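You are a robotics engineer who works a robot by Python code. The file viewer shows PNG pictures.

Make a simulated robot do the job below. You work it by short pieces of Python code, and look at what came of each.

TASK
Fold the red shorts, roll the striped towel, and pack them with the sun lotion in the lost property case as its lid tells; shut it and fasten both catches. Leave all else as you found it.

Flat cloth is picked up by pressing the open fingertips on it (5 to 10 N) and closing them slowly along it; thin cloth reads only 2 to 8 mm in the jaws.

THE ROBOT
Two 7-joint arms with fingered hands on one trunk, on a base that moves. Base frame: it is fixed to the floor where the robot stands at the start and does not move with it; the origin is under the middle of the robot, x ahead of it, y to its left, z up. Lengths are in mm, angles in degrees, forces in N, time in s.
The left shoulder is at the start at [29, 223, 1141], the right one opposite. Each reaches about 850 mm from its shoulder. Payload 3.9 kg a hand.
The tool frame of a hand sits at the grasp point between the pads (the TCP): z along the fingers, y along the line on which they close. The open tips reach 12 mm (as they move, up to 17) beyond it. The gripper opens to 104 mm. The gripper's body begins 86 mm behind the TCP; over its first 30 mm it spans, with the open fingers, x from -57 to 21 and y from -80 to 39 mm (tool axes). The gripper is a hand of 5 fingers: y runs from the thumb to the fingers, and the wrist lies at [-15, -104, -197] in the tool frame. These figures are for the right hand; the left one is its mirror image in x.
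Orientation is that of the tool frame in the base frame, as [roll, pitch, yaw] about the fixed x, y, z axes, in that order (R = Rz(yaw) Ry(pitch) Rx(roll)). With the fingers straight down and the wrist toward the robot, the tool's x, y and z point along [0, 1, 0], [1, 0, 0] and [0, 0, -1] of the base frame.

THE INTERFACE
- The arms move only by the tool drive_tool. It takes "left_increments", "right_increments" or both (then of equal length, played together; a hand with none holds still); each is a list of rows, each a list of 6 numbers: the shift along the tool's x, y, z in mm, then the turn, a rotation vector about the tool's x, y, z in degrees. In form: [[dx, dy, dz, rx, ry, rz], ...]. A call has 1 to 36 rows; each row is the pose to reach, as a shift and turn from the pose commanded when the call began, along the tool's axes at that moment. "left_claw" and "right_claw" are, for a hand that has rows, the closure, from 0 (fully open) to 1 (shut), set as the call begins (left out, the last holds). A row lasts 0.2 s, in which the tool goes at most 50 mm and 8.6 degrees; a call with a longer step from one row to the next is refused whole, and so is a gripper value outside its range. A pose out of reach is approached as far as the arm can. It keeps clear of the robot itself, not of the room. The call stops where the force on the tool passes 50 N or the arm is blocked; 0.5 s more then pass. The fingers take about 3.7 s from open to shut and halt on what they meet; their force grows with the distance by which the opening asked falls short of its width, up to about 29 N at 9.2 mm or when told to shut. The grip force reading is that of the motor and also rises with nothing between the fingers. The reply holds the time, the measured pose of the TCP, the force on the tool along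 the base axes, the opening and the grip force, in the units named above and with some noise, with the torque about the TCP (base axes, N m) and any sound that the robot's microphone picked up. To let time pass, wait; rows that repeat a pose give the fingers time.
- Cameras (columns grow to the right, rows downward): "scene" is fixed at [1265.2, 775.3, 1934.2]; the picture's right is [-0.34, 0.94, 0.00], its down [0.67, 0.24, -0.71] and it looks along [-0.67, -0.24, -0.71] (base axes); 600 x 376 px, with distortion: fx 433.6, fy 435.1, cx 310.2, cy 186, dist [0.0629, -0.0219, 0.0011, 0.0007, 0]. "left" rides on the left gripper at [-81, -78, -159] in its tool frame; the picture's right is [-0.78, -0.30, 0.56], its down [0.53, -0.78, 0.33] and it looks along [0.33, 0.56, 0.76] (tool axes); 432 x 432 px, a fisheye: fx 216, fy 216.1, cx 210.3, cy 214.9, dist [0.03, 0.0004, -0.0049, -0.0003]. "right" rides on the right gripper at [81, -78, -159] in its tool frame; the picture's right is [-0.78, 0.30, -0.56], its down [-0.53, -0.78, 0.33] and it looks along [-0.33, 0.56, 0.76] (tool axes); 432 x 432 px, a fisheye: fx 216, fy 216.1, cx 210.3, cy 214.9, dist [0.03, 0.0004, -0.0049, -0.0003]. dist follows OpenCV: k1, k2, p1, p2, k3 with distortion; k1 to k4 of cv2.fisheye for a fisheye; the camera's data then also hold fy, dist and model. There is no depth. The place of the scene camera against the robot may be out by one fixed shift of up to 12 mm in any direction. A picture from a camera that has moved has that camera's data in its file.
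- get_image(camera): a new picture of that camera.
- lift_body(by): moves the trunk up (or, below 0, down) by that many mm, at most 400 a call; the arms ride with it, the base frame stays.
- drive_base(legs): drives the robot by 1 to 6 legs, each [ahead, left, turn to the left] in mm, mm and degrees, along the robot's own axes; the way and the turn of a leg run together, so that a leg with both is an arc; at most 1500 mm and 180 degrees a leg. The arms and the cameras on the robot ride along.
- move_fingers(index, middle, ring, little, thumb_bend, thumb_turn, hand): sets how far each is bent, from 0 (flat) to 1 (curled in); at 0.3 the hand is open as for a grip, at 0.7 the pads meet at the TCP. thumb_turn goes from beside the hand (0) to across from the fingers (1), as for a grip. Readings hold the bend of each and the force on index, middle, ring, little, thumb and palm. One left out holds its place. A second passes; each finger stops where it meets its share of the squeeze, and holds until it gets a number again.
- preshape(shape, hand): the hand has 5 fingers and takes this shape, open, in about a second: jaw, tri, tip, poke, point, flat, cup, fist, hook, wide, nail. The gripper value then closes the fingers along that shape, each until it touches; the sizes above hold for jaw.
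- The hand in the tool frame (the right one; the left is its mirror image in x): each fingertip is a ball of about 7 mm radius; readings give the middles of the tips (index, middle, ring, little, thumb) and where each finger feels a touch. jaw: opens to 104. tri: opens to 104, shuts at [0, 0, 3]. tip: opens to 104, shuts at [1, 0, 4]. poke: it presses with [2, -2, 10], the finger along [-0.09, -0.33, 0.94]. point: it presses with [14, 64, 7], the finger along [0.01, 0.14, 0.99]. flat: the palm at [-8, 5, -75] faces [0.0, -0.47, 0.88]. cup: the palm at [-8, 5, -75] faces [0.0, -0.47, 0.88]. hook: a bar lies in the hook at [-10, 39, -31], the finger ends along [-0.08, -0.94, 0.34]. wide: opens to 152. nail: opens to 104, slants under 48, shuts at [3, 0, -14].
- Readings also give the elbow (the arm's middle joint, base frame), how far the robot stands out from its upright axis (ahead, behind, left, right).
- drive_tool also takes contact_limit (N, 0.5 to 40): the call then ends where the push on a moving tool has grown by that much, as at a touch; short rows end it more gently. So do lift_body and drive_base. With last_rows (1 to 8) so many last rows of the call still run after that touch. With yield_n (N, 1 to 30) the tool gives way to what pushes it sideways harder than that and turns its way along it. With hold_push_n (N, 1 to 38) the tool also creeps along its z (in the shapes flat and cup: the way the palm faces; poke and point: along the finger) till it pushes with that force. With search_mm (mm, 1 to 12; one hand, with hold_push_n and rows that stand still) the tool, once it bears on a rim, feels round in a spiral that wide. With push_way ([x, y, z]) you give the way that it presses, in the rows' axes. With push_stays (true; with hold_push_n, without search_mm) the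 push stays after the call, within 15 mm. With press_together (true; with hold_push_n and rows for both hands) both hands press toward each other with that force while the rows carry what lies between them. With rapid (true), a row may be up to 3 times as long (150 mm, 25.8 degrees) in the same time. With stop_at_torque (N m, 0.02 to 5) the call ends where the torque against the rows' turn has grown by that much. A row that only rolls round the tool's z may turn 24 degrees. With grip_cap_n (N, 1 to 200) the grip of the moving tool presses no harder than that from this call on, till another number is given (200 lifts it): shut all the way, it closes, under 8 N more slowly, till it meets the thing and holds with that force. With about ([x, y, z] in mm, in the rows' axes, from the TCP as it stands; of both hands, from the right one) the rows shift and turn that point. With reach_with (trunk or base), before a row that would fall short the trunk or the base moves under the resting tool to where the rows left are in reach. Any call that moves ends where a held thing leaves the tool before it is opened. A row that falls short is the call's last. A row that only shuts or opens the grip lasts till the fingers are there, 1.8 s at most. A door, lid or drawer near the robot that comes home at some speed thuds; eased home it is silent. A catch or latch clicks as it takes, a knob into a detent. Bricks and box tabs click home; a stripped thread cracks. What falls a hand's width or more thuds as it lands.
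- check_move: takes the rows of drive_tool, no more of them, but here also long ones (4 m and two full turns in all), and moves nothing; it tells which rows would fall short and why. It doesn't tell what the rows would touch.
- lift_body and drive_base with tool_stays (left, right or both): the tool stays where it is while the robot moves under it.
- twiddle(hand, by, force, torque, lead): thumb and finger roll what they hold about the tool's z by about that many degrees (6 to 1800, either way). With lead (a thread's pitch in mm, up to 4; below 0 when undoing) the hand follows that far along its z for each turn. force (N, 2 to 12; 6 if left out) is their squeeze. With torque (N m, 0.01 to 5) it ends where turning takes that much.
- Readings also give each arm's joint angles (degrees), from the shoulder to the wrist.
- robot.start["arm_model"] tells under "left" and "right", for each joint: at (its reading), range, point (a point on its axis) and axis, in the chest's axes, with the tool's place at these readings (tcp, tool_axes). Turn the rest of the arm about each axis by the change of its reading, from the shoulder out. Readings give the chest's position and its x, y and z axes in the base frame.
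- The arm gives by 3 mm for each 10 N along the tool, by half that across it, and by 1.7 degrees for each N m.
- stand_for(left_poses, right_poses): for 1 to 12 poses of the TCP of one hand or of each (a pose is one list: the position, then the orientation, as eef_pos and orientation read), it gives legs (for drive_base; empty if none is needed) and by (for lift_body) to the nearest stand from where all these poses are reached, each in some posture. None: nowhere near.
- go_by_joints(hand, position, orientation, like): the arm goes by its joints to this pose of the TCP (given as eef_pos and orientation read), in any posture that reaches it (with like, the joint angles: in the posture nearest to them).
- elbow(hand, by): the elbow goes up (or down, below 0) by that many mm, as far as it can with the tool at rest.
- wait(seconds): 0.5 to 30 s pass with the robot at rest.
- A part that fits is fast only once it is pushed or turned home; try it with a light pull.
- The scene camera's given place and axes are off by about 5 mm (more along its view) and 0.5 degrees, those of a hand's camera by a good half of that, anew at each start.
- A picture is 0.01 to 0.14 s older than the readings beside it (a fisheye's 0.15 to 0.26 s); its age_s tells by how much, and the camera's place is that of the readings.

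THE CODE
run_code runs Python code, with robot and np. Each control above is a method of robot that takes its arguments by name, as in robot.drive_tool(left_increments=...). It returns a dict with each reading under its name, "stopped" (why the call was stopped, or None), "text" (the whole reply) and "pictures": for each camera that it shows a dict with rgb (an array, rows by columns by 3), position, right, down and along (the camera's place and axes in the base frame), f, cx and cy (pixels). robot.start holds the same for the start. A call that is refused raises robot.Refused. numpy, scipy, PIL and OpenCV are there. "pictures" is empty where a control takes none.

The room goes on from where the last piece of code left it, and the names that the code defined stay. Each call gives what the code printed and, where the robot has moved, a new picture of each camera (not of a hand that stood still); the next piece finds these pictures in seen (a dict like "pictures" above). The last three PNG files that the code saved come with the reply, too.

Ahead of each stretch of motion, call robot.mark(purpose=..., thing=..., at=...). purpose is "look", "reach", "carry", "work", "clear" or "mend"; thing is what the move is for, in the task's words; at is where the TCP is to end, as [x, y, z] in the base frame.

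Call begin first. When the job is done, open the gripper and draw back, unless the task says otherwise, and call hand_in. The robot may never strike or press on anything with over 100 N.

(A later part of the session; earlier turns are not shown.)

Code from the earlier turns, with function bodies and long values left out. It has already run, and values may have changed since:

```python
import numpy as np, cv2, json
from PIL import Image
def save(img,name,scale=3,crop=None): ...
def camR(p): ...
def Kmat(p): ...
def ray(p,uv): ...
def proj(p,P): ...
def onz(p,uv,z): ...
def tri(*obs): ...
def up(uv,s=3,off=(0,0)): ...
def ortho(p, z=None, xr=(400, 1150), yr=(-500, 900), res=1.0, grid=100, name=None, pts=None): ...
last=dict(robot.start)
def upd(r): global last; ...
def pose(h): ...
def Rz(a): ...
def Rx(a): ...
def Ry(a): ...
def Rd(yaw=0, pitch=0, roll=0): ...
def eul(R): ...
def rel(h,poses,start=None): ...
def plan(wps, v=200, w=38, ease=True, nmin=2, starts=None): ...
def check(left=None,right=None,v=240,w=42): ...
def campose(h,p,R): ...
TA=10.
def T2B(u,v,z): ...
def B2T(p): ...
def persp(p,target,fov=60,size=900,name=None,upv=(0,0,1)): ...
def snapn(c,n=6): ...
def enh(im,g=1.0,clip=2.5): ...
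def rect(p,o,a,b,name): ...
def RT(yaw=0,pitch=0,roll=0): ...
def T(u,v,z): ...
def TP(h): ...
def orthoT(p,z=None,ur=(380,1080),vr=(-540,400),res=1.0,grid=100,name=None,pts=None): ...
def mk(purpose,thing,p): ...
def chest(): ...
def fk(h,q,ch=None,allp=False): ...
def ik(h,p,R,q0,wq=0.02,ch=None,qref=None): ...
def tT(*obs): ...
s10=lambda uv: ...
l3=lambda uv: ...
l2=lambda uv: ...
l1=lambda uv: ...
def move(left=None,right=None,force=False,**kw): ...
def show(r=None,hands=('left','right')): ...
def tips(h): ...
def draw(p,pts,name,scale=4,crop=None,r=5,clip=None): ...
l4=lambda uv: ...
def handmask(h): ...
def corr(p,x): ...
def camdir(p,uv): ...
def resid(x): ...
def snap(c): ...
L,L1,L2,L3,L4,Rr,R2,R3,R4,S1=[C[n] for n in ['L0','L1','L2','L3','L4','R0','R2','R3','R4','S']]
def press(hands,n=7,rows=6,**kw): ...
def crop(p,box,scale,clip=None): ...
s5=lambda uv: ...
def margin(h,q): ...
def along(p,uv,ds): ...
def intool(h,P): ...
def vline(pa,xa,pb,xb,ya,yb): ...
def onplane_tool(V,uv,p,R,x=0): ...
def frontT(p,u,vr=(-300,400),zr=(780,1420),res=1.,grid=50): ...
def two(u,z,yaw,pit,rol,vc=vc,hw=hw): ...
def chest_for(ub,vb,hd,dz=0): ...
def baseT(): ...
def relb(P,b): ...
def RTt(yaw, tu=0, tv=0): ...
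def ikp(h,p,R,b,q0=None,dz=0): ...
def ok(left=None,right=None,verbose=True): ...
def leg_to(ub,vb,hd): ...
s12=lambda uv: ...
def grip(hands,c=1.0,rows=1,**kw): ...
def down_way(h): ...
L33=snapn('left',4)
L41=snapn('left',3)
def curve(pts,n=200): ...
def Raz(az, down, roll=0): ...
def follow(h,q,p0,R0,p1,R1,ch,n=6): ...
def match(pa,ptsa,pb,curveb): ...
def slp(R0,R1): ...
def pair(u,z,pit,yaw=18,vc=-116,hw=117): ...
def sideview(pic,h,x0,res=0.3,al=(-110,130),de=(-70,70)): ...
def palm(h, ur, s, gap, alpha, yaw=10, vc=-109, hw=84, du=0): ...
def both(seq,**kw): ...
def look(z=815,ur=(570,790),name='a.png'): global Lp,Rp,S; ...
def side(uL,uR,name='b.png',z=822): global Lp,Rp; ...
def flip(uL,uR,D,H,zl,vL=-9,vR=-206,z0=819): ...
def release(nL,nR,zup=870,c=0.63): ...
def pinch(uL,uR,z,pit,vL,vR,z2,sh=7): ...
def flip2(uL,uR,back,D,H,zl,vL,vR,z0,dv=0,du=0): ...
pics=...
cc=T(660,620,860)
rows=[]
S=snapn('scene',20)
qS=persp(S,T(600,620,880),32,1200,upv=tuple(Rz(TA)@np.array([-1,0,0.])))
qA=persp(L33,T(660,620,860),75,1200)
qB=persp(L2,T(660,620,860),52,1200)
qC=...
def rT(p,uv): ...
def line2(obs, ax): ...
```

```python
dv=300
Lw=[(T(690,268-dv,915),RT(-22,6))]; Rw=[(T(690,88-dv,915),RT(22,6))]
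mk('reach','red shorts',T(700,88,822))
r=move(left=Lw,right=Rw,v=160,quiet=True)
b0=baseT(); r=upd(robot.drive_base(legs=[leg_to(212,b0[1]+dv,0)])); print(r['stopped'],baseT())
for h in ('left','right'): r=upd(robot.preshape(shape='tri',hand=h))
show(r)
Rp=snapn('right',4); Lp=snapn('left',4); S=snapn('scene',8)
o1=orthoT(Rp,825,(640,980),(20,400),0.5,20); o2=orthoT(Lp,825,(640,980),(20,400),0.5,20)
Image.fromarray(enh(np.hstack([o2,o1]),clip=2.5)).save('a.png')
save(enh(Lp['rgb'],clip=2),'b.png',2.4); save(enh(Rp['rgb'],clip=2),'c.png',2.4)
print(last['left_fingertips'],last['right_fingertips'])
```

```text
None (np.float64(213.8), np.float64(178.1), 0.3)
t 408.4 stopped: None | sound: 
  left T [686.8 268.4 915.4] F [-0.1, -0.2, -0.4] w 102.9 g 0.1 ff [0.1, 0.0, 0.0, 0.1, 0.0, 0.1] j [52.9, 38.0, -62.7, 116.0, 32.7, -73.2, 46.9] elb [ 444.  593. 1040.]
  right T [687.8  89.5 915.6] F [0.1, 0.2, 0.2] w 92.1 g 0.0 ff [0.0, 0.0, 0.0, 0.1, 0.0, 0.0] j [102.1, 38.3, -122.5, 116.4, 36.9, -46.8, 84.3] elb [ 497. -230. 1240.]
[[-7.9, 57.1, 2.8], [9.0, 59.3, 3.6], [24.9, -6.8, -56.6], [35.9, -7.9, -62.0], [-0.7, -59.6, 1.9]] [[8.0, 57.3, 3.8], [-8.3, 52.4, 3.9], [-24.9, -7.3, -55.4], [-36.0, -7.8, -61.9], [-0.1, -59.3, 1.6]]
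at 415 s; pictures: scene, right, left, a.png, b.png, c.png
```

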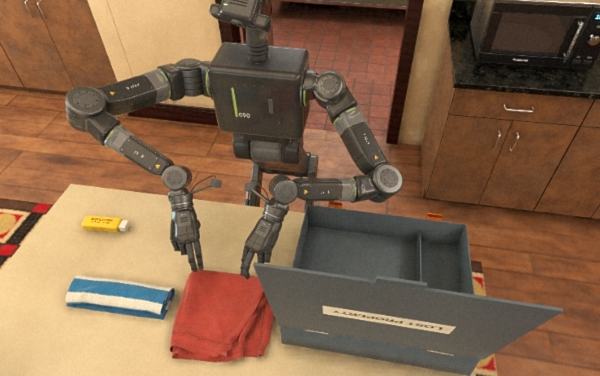

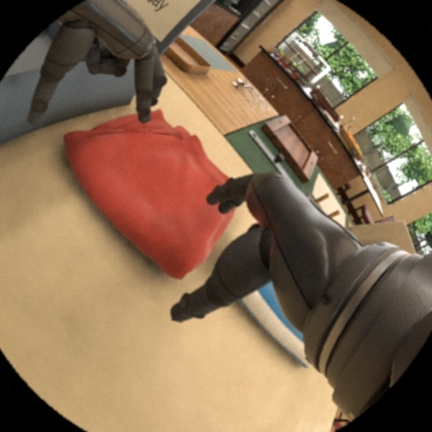

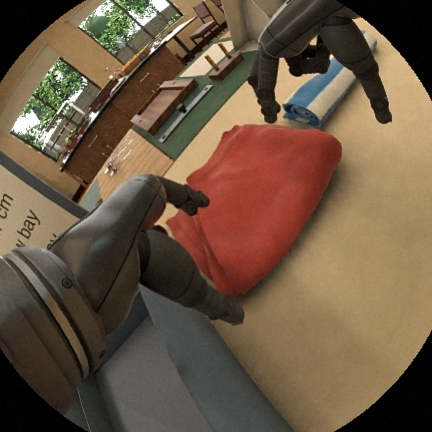

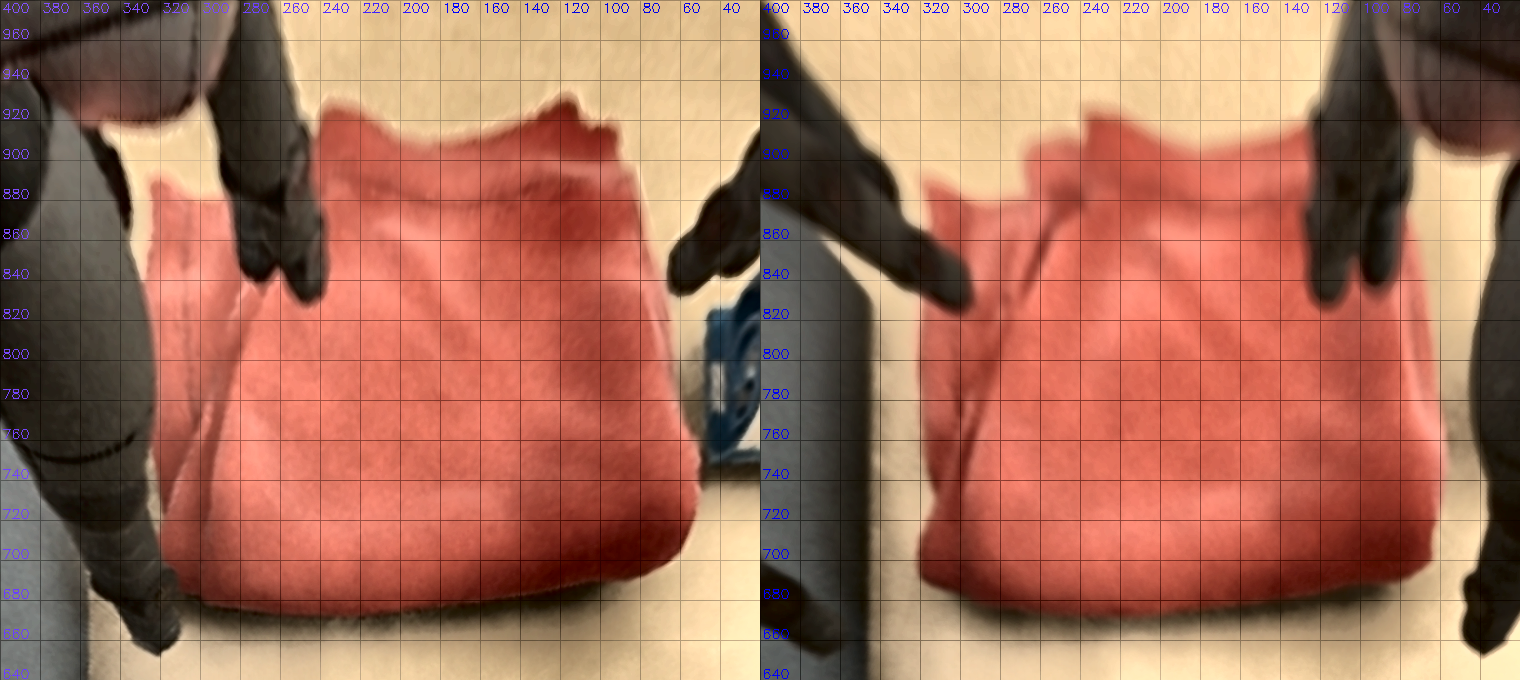

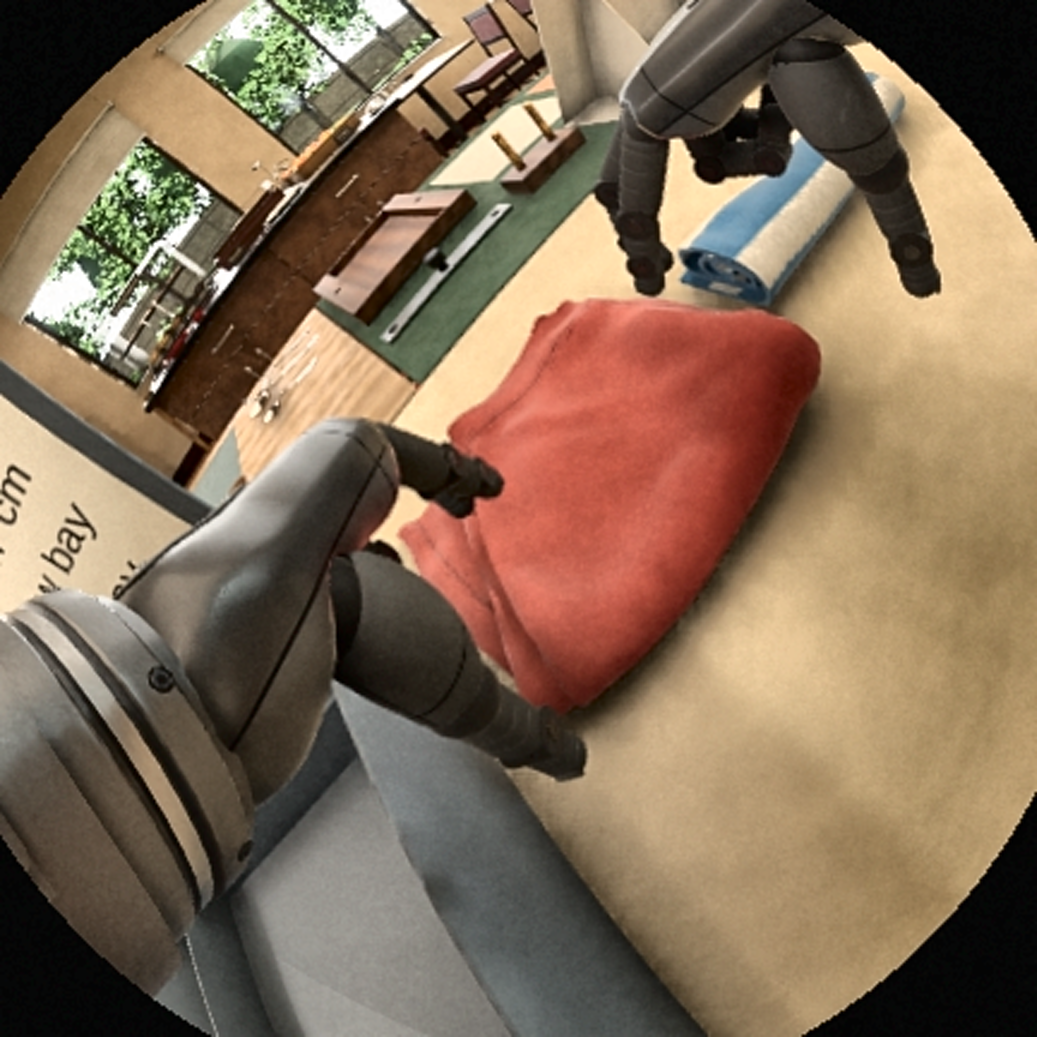

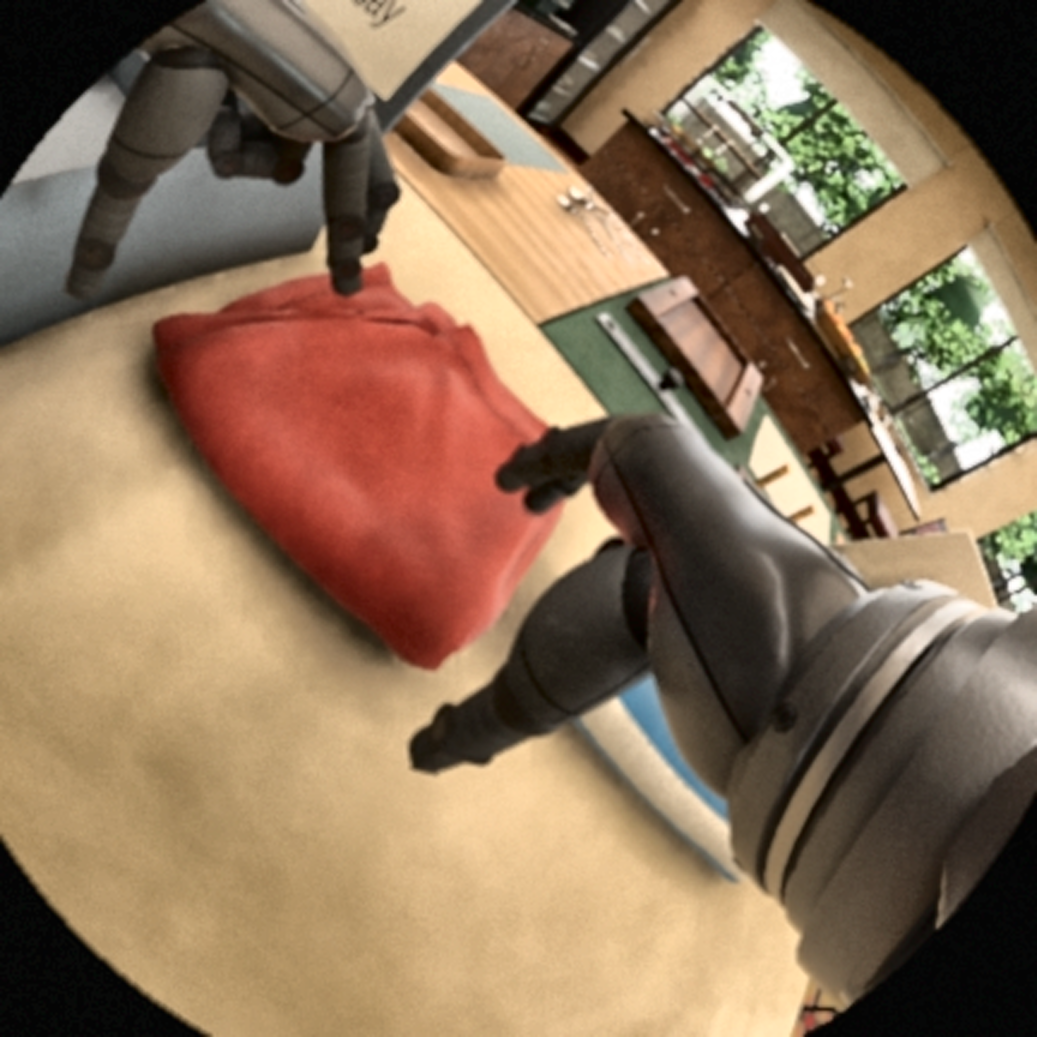

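```python
mk('reach','red shorts',T(713,102,821))
Lw=[(T(698,270,875),RT(-25,9)),(T(700,270,845),RT(-25,10)),(T(700,270,822),RT(-25,10))]
Rw=[(T(708,100,875),RT(25,9)),(T(712,102,845),RT(25,10)),(T(712,102,822),RT(25,10))]
r=move(left=Lw,right=Rw,v=55,lc=0.35,rc=0.35,grip_cap_n=22)
print([B2T(t).round() for t in tips('left')[[0,1,4]]],[B2T(t).round() for t in tips('right')[[0,1,4]]])
def side2(PL,PR,name='b.png',fov=45):
    global Rp,Lp
    Rp=snapn('right',3); Lp=snapn('left',3)
    ql=persp(Lp,PR,fov,700); qr=persp(Rp,PL,fov,700); Image.fromarray(enh(np.hstack([qr['rgb'],ql['rgb']]),clip=2)).save(name)
side2(T(700,270,830),T(712,102,830))
```

```text
t 418.5 stopped: None | sound: 
  left T [699.7 270.2 822.2] F [-0.3, -0.2, -0.5] w 67.2 g 0.0 ff [0.0, 0.0, 0.0, 0.0, 0.1, 0.1] j [42.7, 37.9, -65.2, 106.5, 22.2, -54.5, 43.6] elb [ 412.  592. 1002.]
  right T [712.1 101.9 822.6] F [-0.5, -0.3, 0.4] w 66.3 g 0.0 ff [0.1, 0.0, 0.0, 0.1, 0.0, 0.0] j [84.9, 35.0, -119.7, 104.2, 16.5, -41.6, 89.7] elb [ 508. -213. 1158.]
  >> ["left joints allow a turn about the tool's z of: [200.0, -100.0]", "right joints allow a turn about the tool's z of: [140.0, -340.0]"]
[array([733., 244., 825.]), array([740., 262., 825.]), array([664., 287., 812.])] [array([746., 127., 825.]), array([753., 111., 826.]), array([675.,  85., 812.])]
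at 419 s; pictures: scene, right, left, b.png
```

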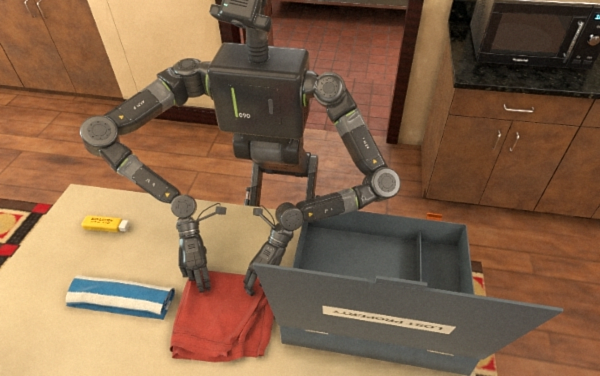

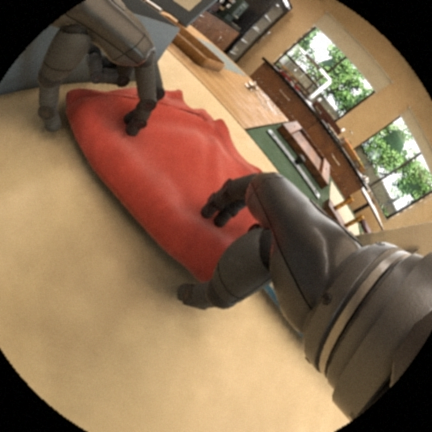

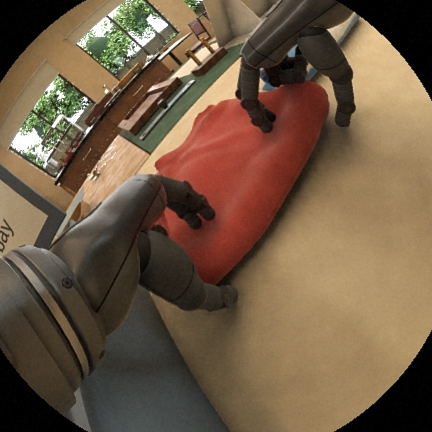

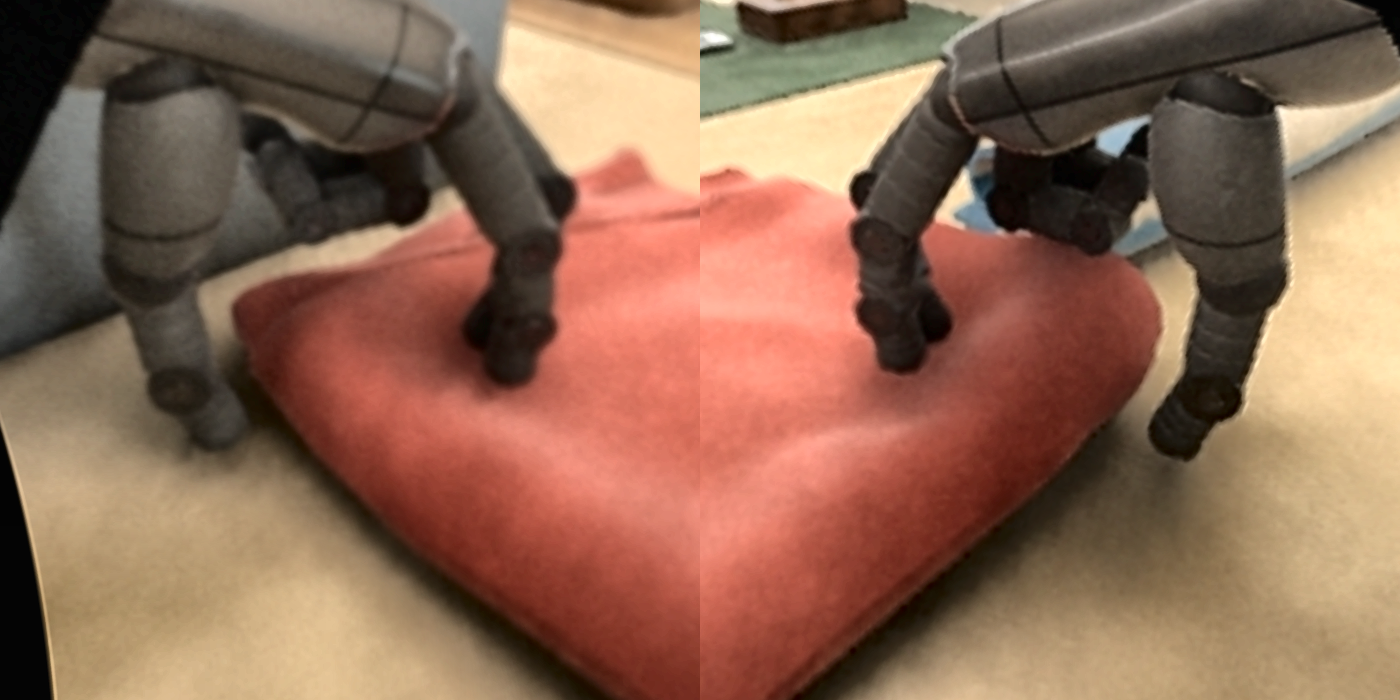

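```python
mk('reach','red shorts',T(726,104,819))
r=move(left=[(T(704,269,820),RT(-25,9.5)),(T(714,268,819),RT(-25,9))],right=[(T(716,103,820),RT(25,9.5)),(T(726,104,819),RT(25,9))],v=6,lc=1.0,rc=1.0,ease=False,hold=3)
print(last['left_fingertips'],last['right_fingertips'])
side2(T(712,268,830),T(724,104,830))
S=snapn('scene',10); Image.fromarray(enh(persp(S,T(800,180,820),20,900)['rgb'],clip=2)).save('c.png')
```

```text
t 422.3 stopped: None | sound: 
  left T [714.5 266.4 822.2] F [0.2, -3.5, 5.0] w 0.0 g 22.0 ff [0.1, 0.0, 0.0, 0.1, 0.0, 0.1] j [44.2, 36.2, -65.2, 102.7, 24.4, -53.0, 41.7] elb [ 421.  585. 1004.]
  right T [725.7 107.3 821.8] F [-0.6, 4.9, 6.1] w 7.5 g 21.7 ff [0.0, 0.1, 0.0, 0.0, 0.0, 0.0] j [85.9, 32.8, -120.6, 100.3, 19.4, -38.4, 89.1] elb [ 515. -202. 1163.]
  >> ["left joints allow a turn about the tool's z of: [190.0, -110.0]", "right joints allow a turn about the tool's z of: [150.0, -350.0]"]
[[-10.6, 1.4, 4.2], [7.6, 5.1, 3.4], [25.6, -6.9, -62.1], [36.1, -7.7, -68.3], [-0.7, -16.2, 3.8]] [[6.7, 10.3, 4.4], [-8.4, 9.1, 2.9], [-24.2, -6.9, -64.6], [-36.2, -6.5, -69.1], [1.8, -9.4, 2.3]]
at 423 s; pictures: scene, right, left, b.png, c.png
```

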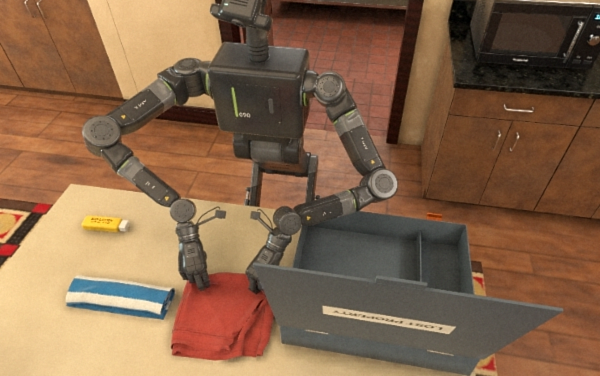

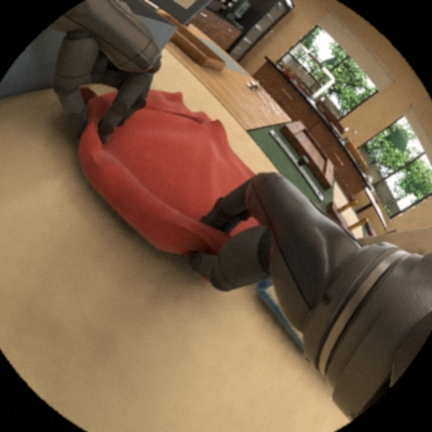

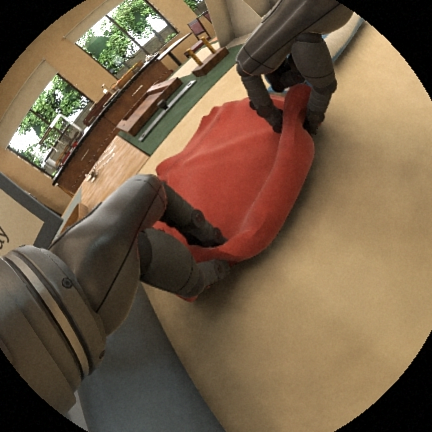

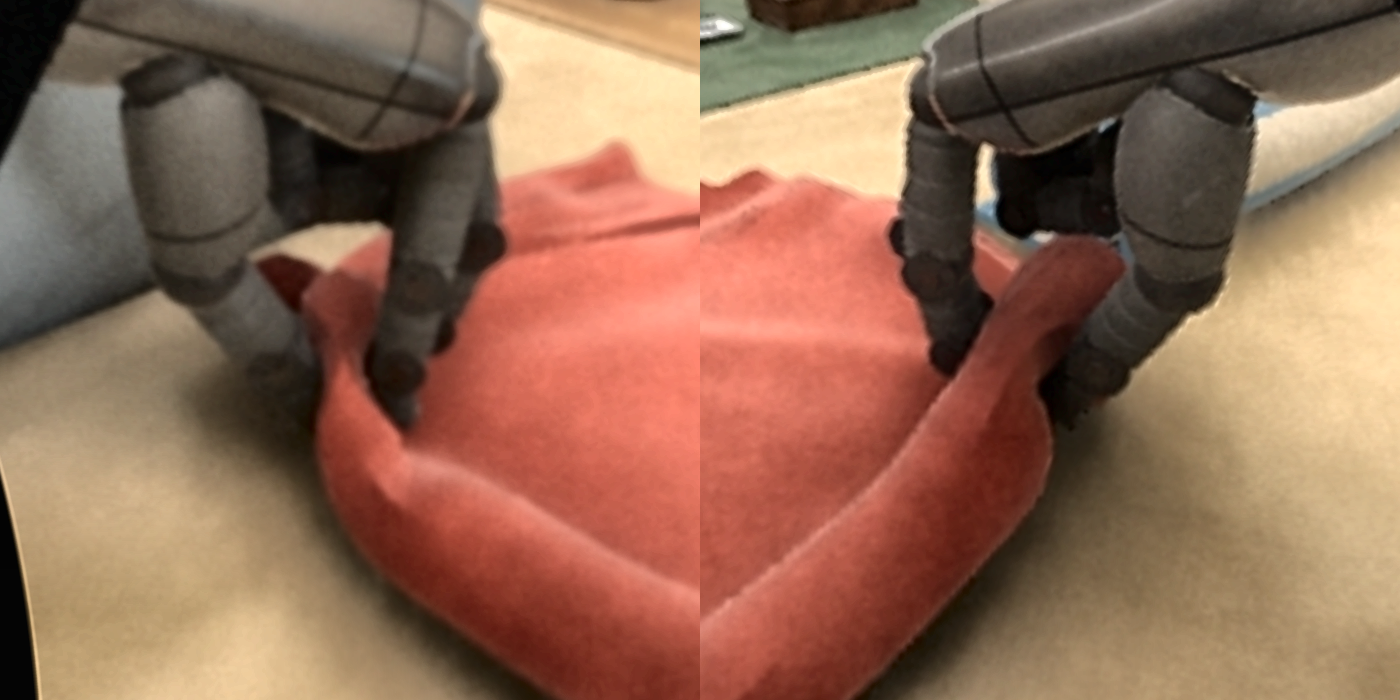

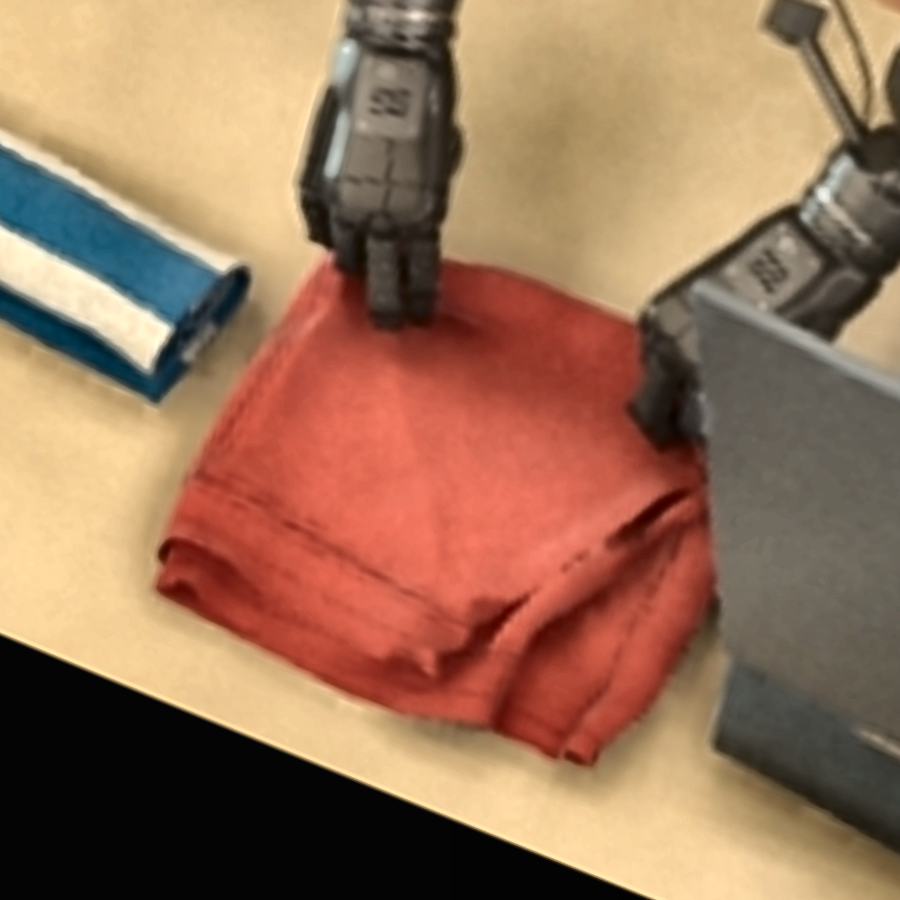

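```python
Lw=[(T(720,265,850),RT(-25,10)),(T(750,264,930),RT(-25,14)),(T(775,262,1020),RT(-25,16))]
Rw=[(T(729,107,850),RT(25,10)),(T(756,107,930),RT(25,14)),(T(778,106,1020),RT(25,16))]
mk('carry','red shorts',T(740,470,1060))
r=move(left=Lw,right=Rw,v=110)
print(last['left_fingertips'][0],last['left_fingertips'][4],last['right_fingertips'][0],last['right_fingertips'][4])
S=snapn('scene',10); Image.fromarray(enh(persp(S,T(800,180,900),22,900)['rgb'],clip=2)).save('c.png')
Rp=snapn('right',3); Lp=snapn('left',3); save(enh(Lp['rgb'],clip=2),'a.png',2.2); save(enh(Rp['rgb'],clip=2),'b.png',2.2)
```

```text
t 425.4 stopped: None | sound: 
  left T [ 776.5  261.8 1016.1] F [-0.3, -0.8, -1.5] w 0.0 g 22.0 ff [0.1, 0.1, 0.0, 0.0, 0.1, 0.0] j [64.3, 34.3, -57.7, 104.1, 41.8, -66.6, 35.4] elb [ 482.  577. 1083.]
  right T [ 779.   104.5 1016.3] F [-0.4, 1.1, -1.8] w 5.4 g 21.8 ff [0.0, 0.0, 0.0, 0.0, 0.1, 0.1] j [112.1, 34.9, -121.3, 104.2, 47.1, -36.1, 74.7] elb [ 496. -213. 1290.]
  >> ["left joints allow a turn about the tool's z of: [180.0, -140.0]", "right joints allow a turn about the tool's z of: [140.0, -20.0]"]
[-10.6, 1.4, 4.2] [-1.9, -15.1, 3.4] [6.5, 10.3, 4.1] [1.3, -8.8, 2.8]
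at 427 s; pictures: scene, right, left, c.png, a.png, b.png
```

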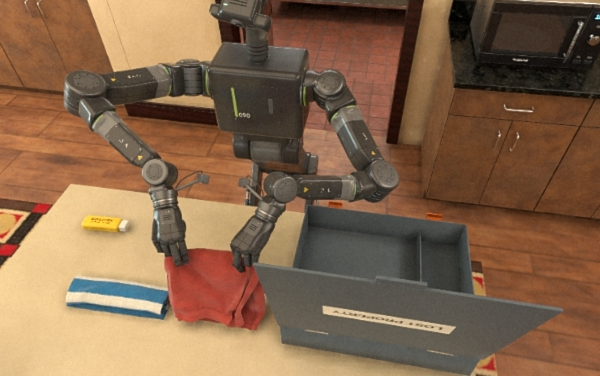

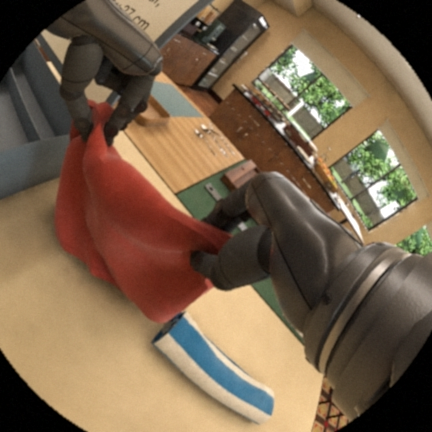

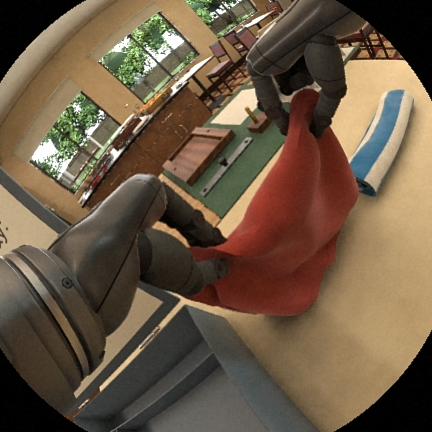

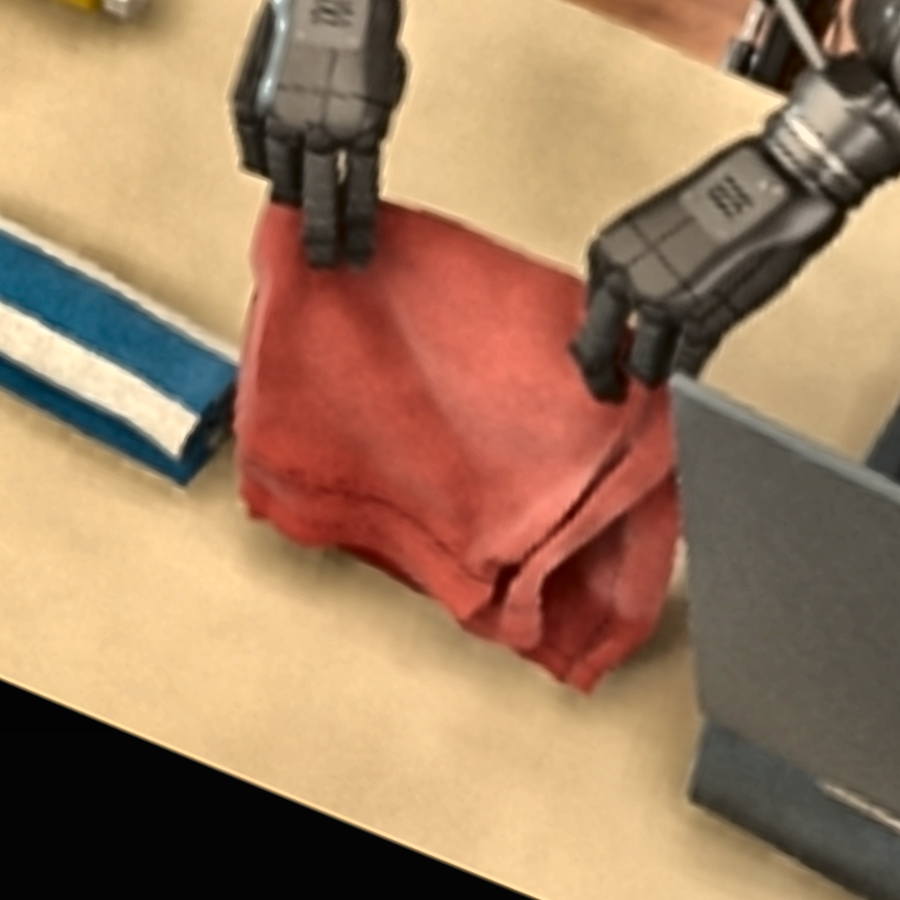

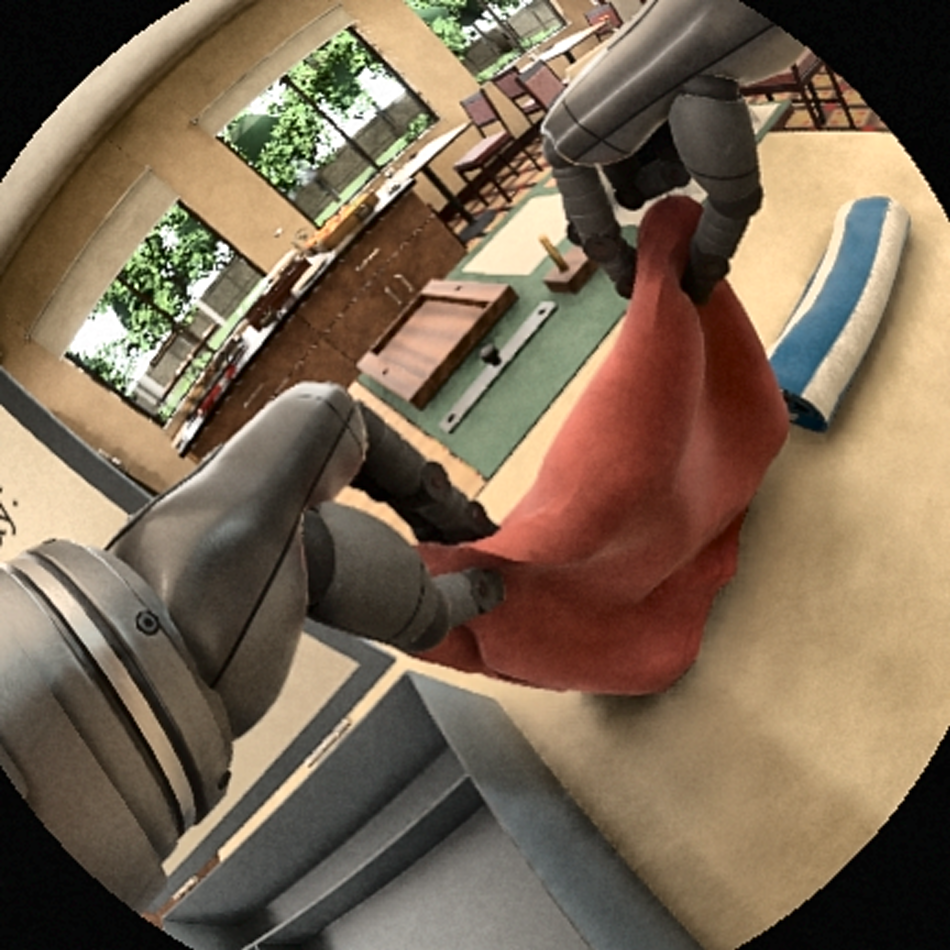

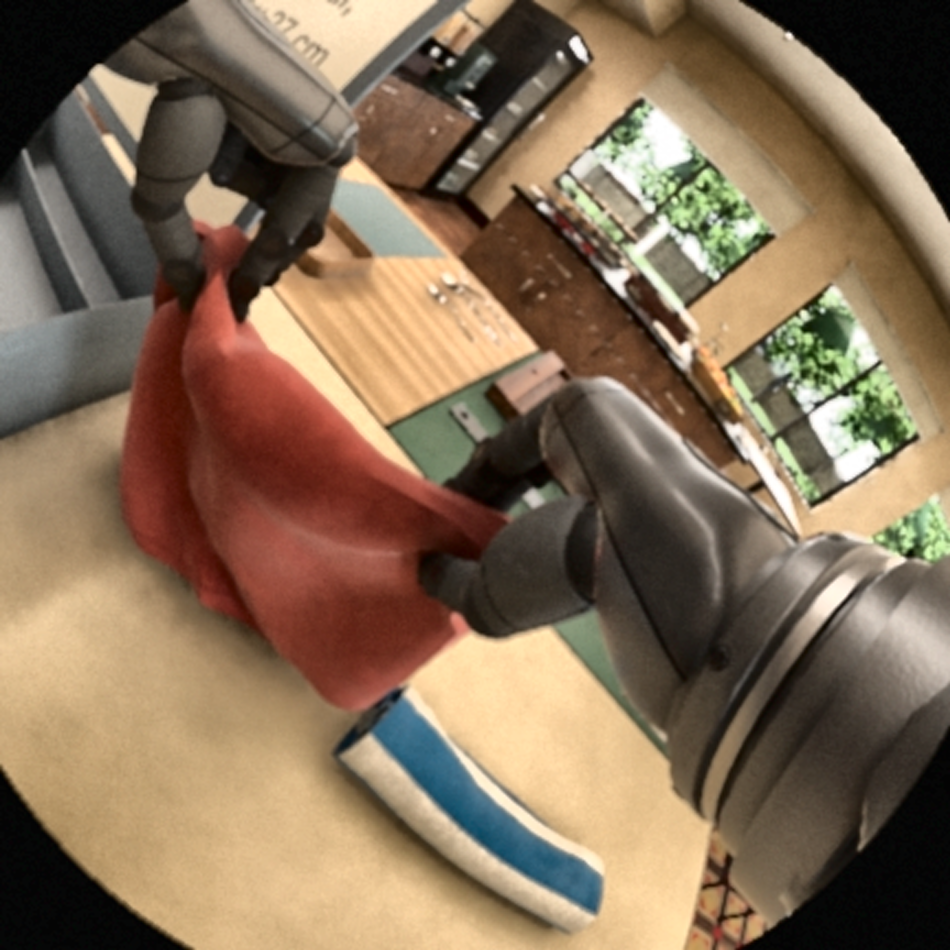

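```python
Lw=[(T(765,262,1100),RT(-25,20)),(T(735,263,1190),RT(-25,24))]
Rw=[(T(767,105,1100),RT(25,20)),(T(737,105,1190),RT(25,24))]
r=move(left=Lw,right=Rw,v=130)
S=snapn('scene',4); qs=persp(S,T(740,180,1060),26,900); Image.fromarray(enh(qs['rgb'],clip=2)).save('c.png')
Rp=snapn('right',2); Lp=snapn('left',2); save(enh(Lp['rgb'],clip=2),'a.png',2.2); save(enh(Rp['rgb'],clip=2),'b.png',2.2)
```

```text
t 429.1 stopped: None | sound: 
  left T [ 733.8  262.6 1190.1] F [-0.2, -0.4, -1.4] w 0.0 g 22.5 ff [0.0, 0.0, 0.0, 0.0, 0.0, 0.0] j [79.2, 35.7, -49.0, 114.1, 50.9, -79.8, 40.5] elb [ 498.  585. 1155.]
  right T [ 736.9  103.7 1189.9] F [-0.3, 0.4, -1.2] w 5.4 g 22.6 ff [0.0, 0.0, 0.0, 0.0, 0.0, 0.0] j [133.0, 41.5, -116.8, 114.0, 63.2, -41.4, 68.8] elb [ 430. -243. 1364.]
  >> ["left joints allow a turn about the tool's z of: [200.0, -130.0]", "right joints allow a turn about the tool's z of: [140.0, -20.0]"]
at 430 s; pictures: scene, right, left, c.png, a.png, b.png
```

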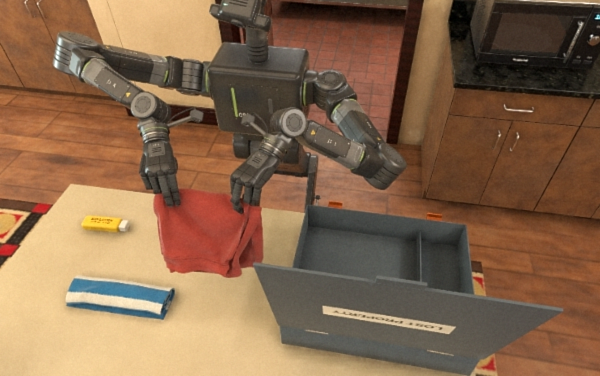

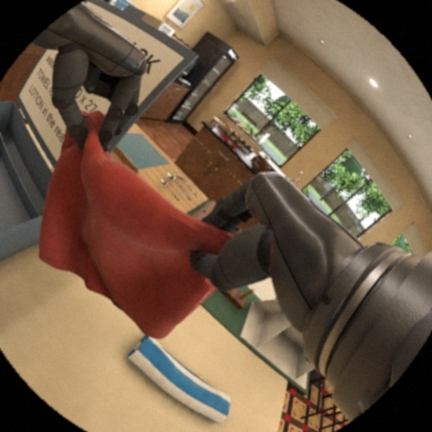

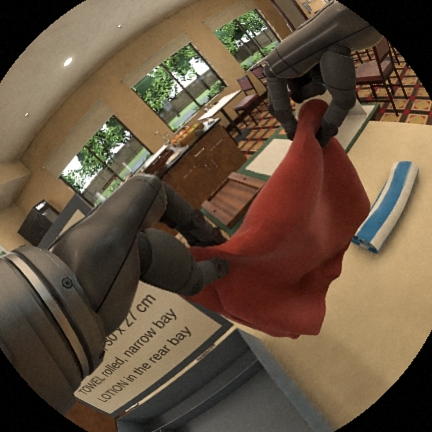

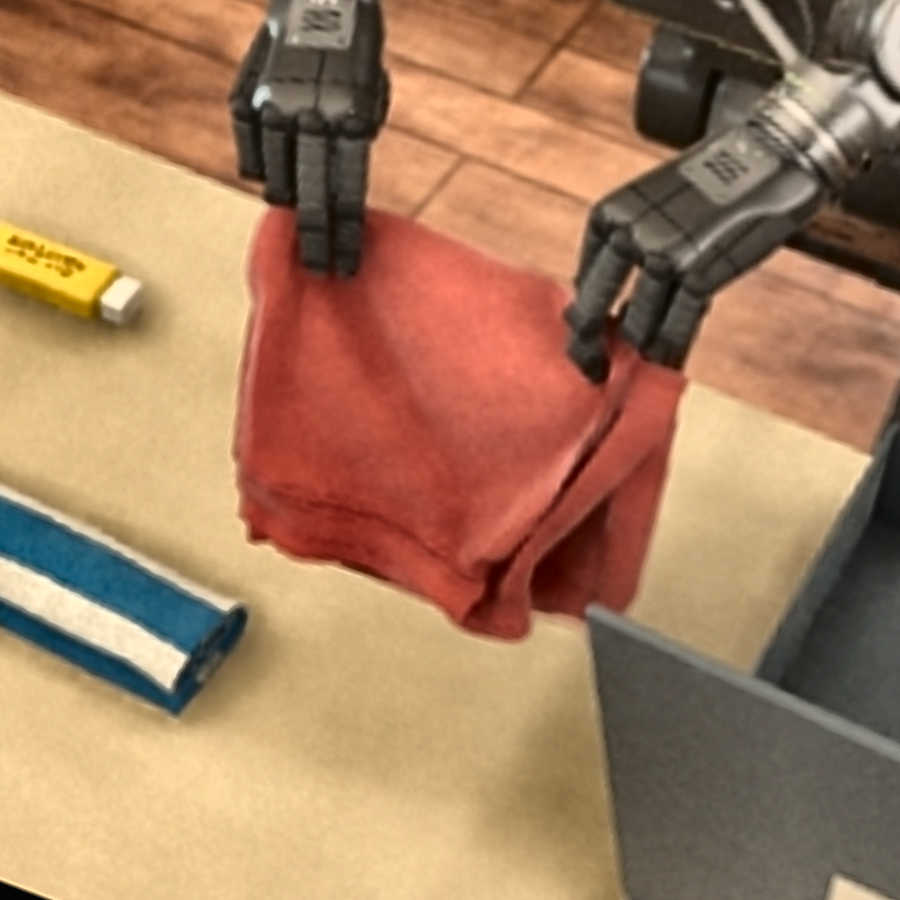

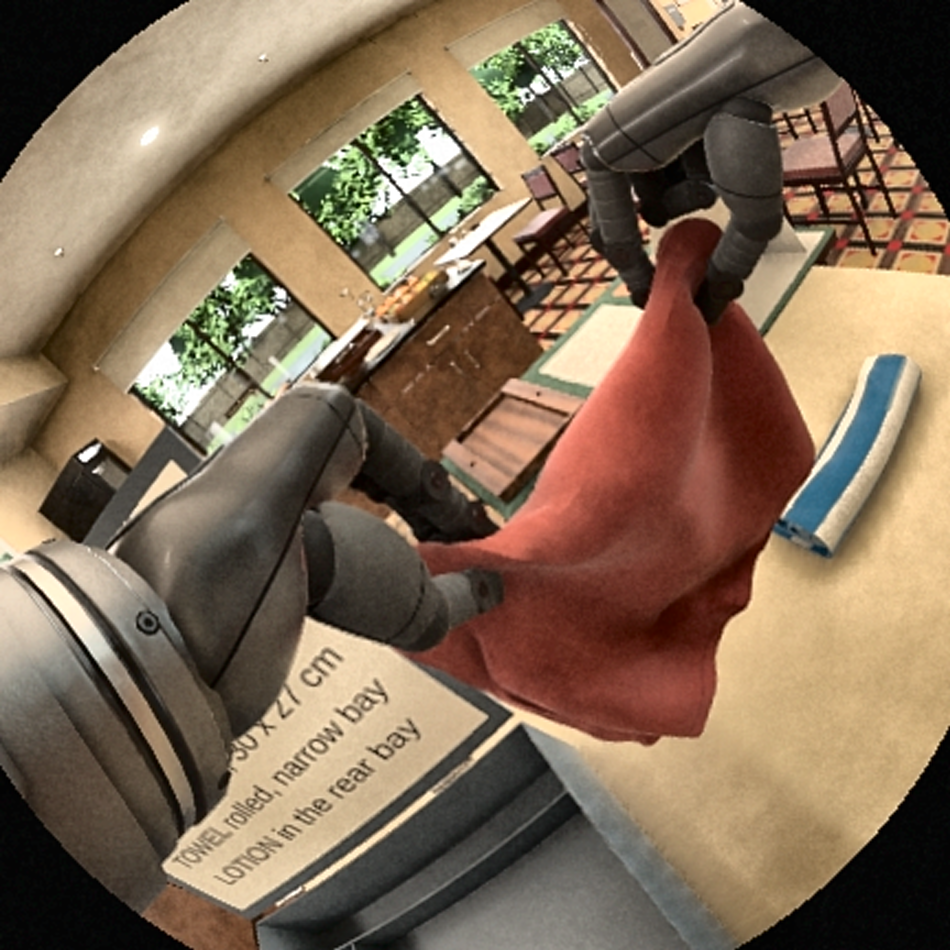

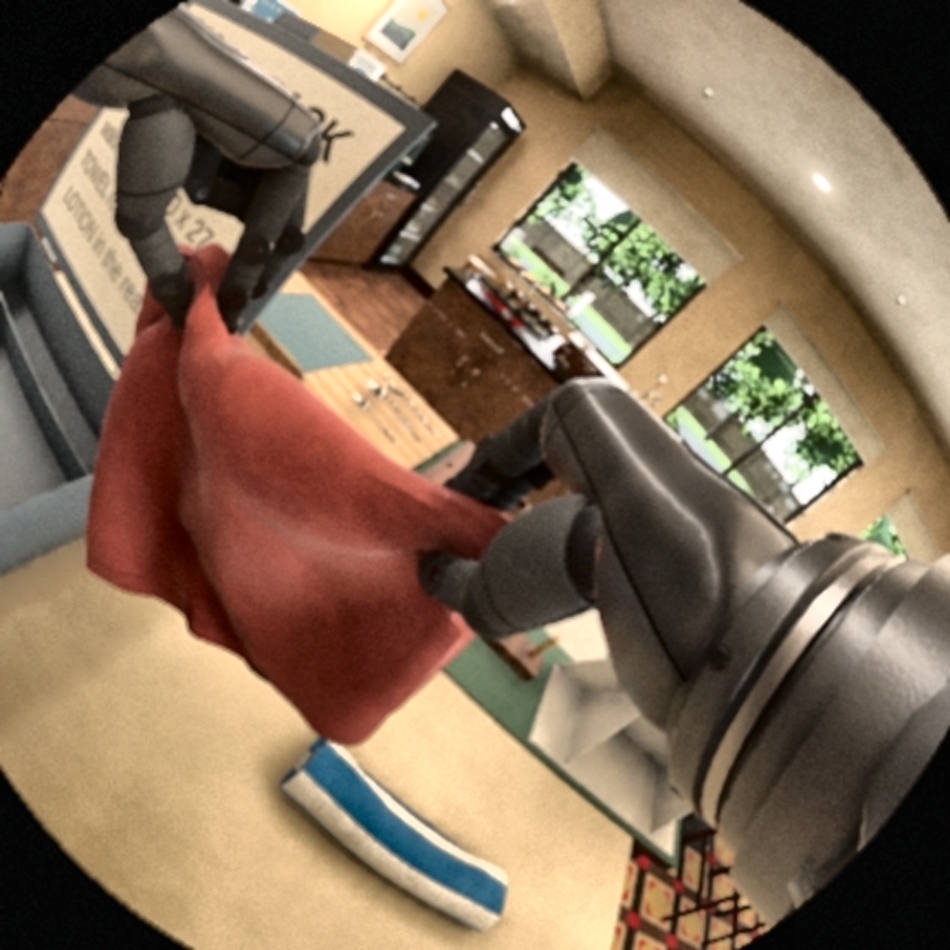

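```python
print('near-left hem',tT((Lp,up((703,738),2.2)),(Rp,up((88,565),2.2))))
print('near-right hem',tT((Lp,up((812,468),2.2)),(Rp,up((335,742),2.2))))
for nm,uv in (('waist R',(250,540)),('waist L top',(460,620)),('waist L2',(510,638)),('left hem',(628,610)),('top-left',(686,378)),('top-right',(265,215))):
    print(nm,[B2T(onz(qs,uv,z)).round().tolist() for z in ((950,970,990) if 'top-' not in nm else (1170,1190,1210))])
```

```text
near-left hem (array([689.7, 254.8, 984.7]), [2.7, 2.7])
near-right hem (array([ 740.7,   52.5, 1001.2]), [1.4, 1.4])
waist R [[788.0, 62.0, 950.0], [800.0, 71.0, 970.0], [812.0, 81.0, 990.0]]
waist L top [[775.0, 208.0, 950.0], [787.0, 215.0, 970.0], [800.0, 221.0, 990.0]]
waist L2 [[772.0, 241.0, 950.0], [784.0, 247.0, 970.0], [796.0, 253.0, 990.0]]
left hem [[717.0, 294.0, 950.0], [730.0, 299.0, 970.0], [744.0, 304.0, 990.0]]
top-left [[715.0, 310.0, 1170.0], [732.0, 316.0, 1190.0], [750.0, 322.0, 1210.0]]
top-right [[721.0, 48.0, 1170.0], [738.0, 61.0, 1190.0], [756.0, 74.0, 1210.0]]
at 430 s; pictures: none, as the robot has not moved
```

```python
mk('carry','red shorts',T(720,472,1190))
b0=baseT(); r=upd(robot.drive_base(legs=[leg_to(b0[0],b0[1]+368,0)])); show(r); print(baseT())
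def pr(u,z,pit,yaw=25,vc=551.5,hw=79): return (T(u,vc+hw,z),RT(-yaw,pit)),(T(u,vc-hw,z),RT(yaw,pit))
path=[(700,1130,24),(700,1072,24),(735,1052,24),(750,1030,24),(742,1012,23),(700,1007,21),(640,989,16),(582,950,8,26),(542,893,-4,27),(526,836,-14,28)]
Lw=[pr(*a)[0] for a in path]; Rw=[pr(*a)[1] for a in path]
ok(left=Lw,right=Rw)
Rp=snapn('right',2); Lp=snapn('left',2); save(enh(Lp['rgb'],clip=2),'a.png',2.2); save(enh(Rp['rgb'],clip=2),'b.png',2.2)
```

```text
t 432.7 stopped: None | sound: 
  left T [ 734.2  627.6 1189.5] F [-0.1, -0.8, -1.7] w 0.0 g 21.9 ff [0.0, 0.0, 0.0, 0.0, 0.0, 0.0] j [79.1, 35.8, -49.0, 114.0, 50.9, -79.7, 40.5] elb [ 500.  951. 1155.]
  right T [ 736.   469.  1189.7] F [-0.1, 0.5, -1.3] w 5.4 g 21.4 ff [0.1, 0.0, 0.0, 0.0, 0.0, 0.1] j [132.9, 41.4, -116.8, 114.0, 63.1, -41.4, 68.9] elb [ 429.  121. 1364.]
(np.float64(211.9), np.float64(544.9), 0.2)
11 rows: every row is in reach
at 434 s; pictures: scene, right, left, a.png, b.png
```

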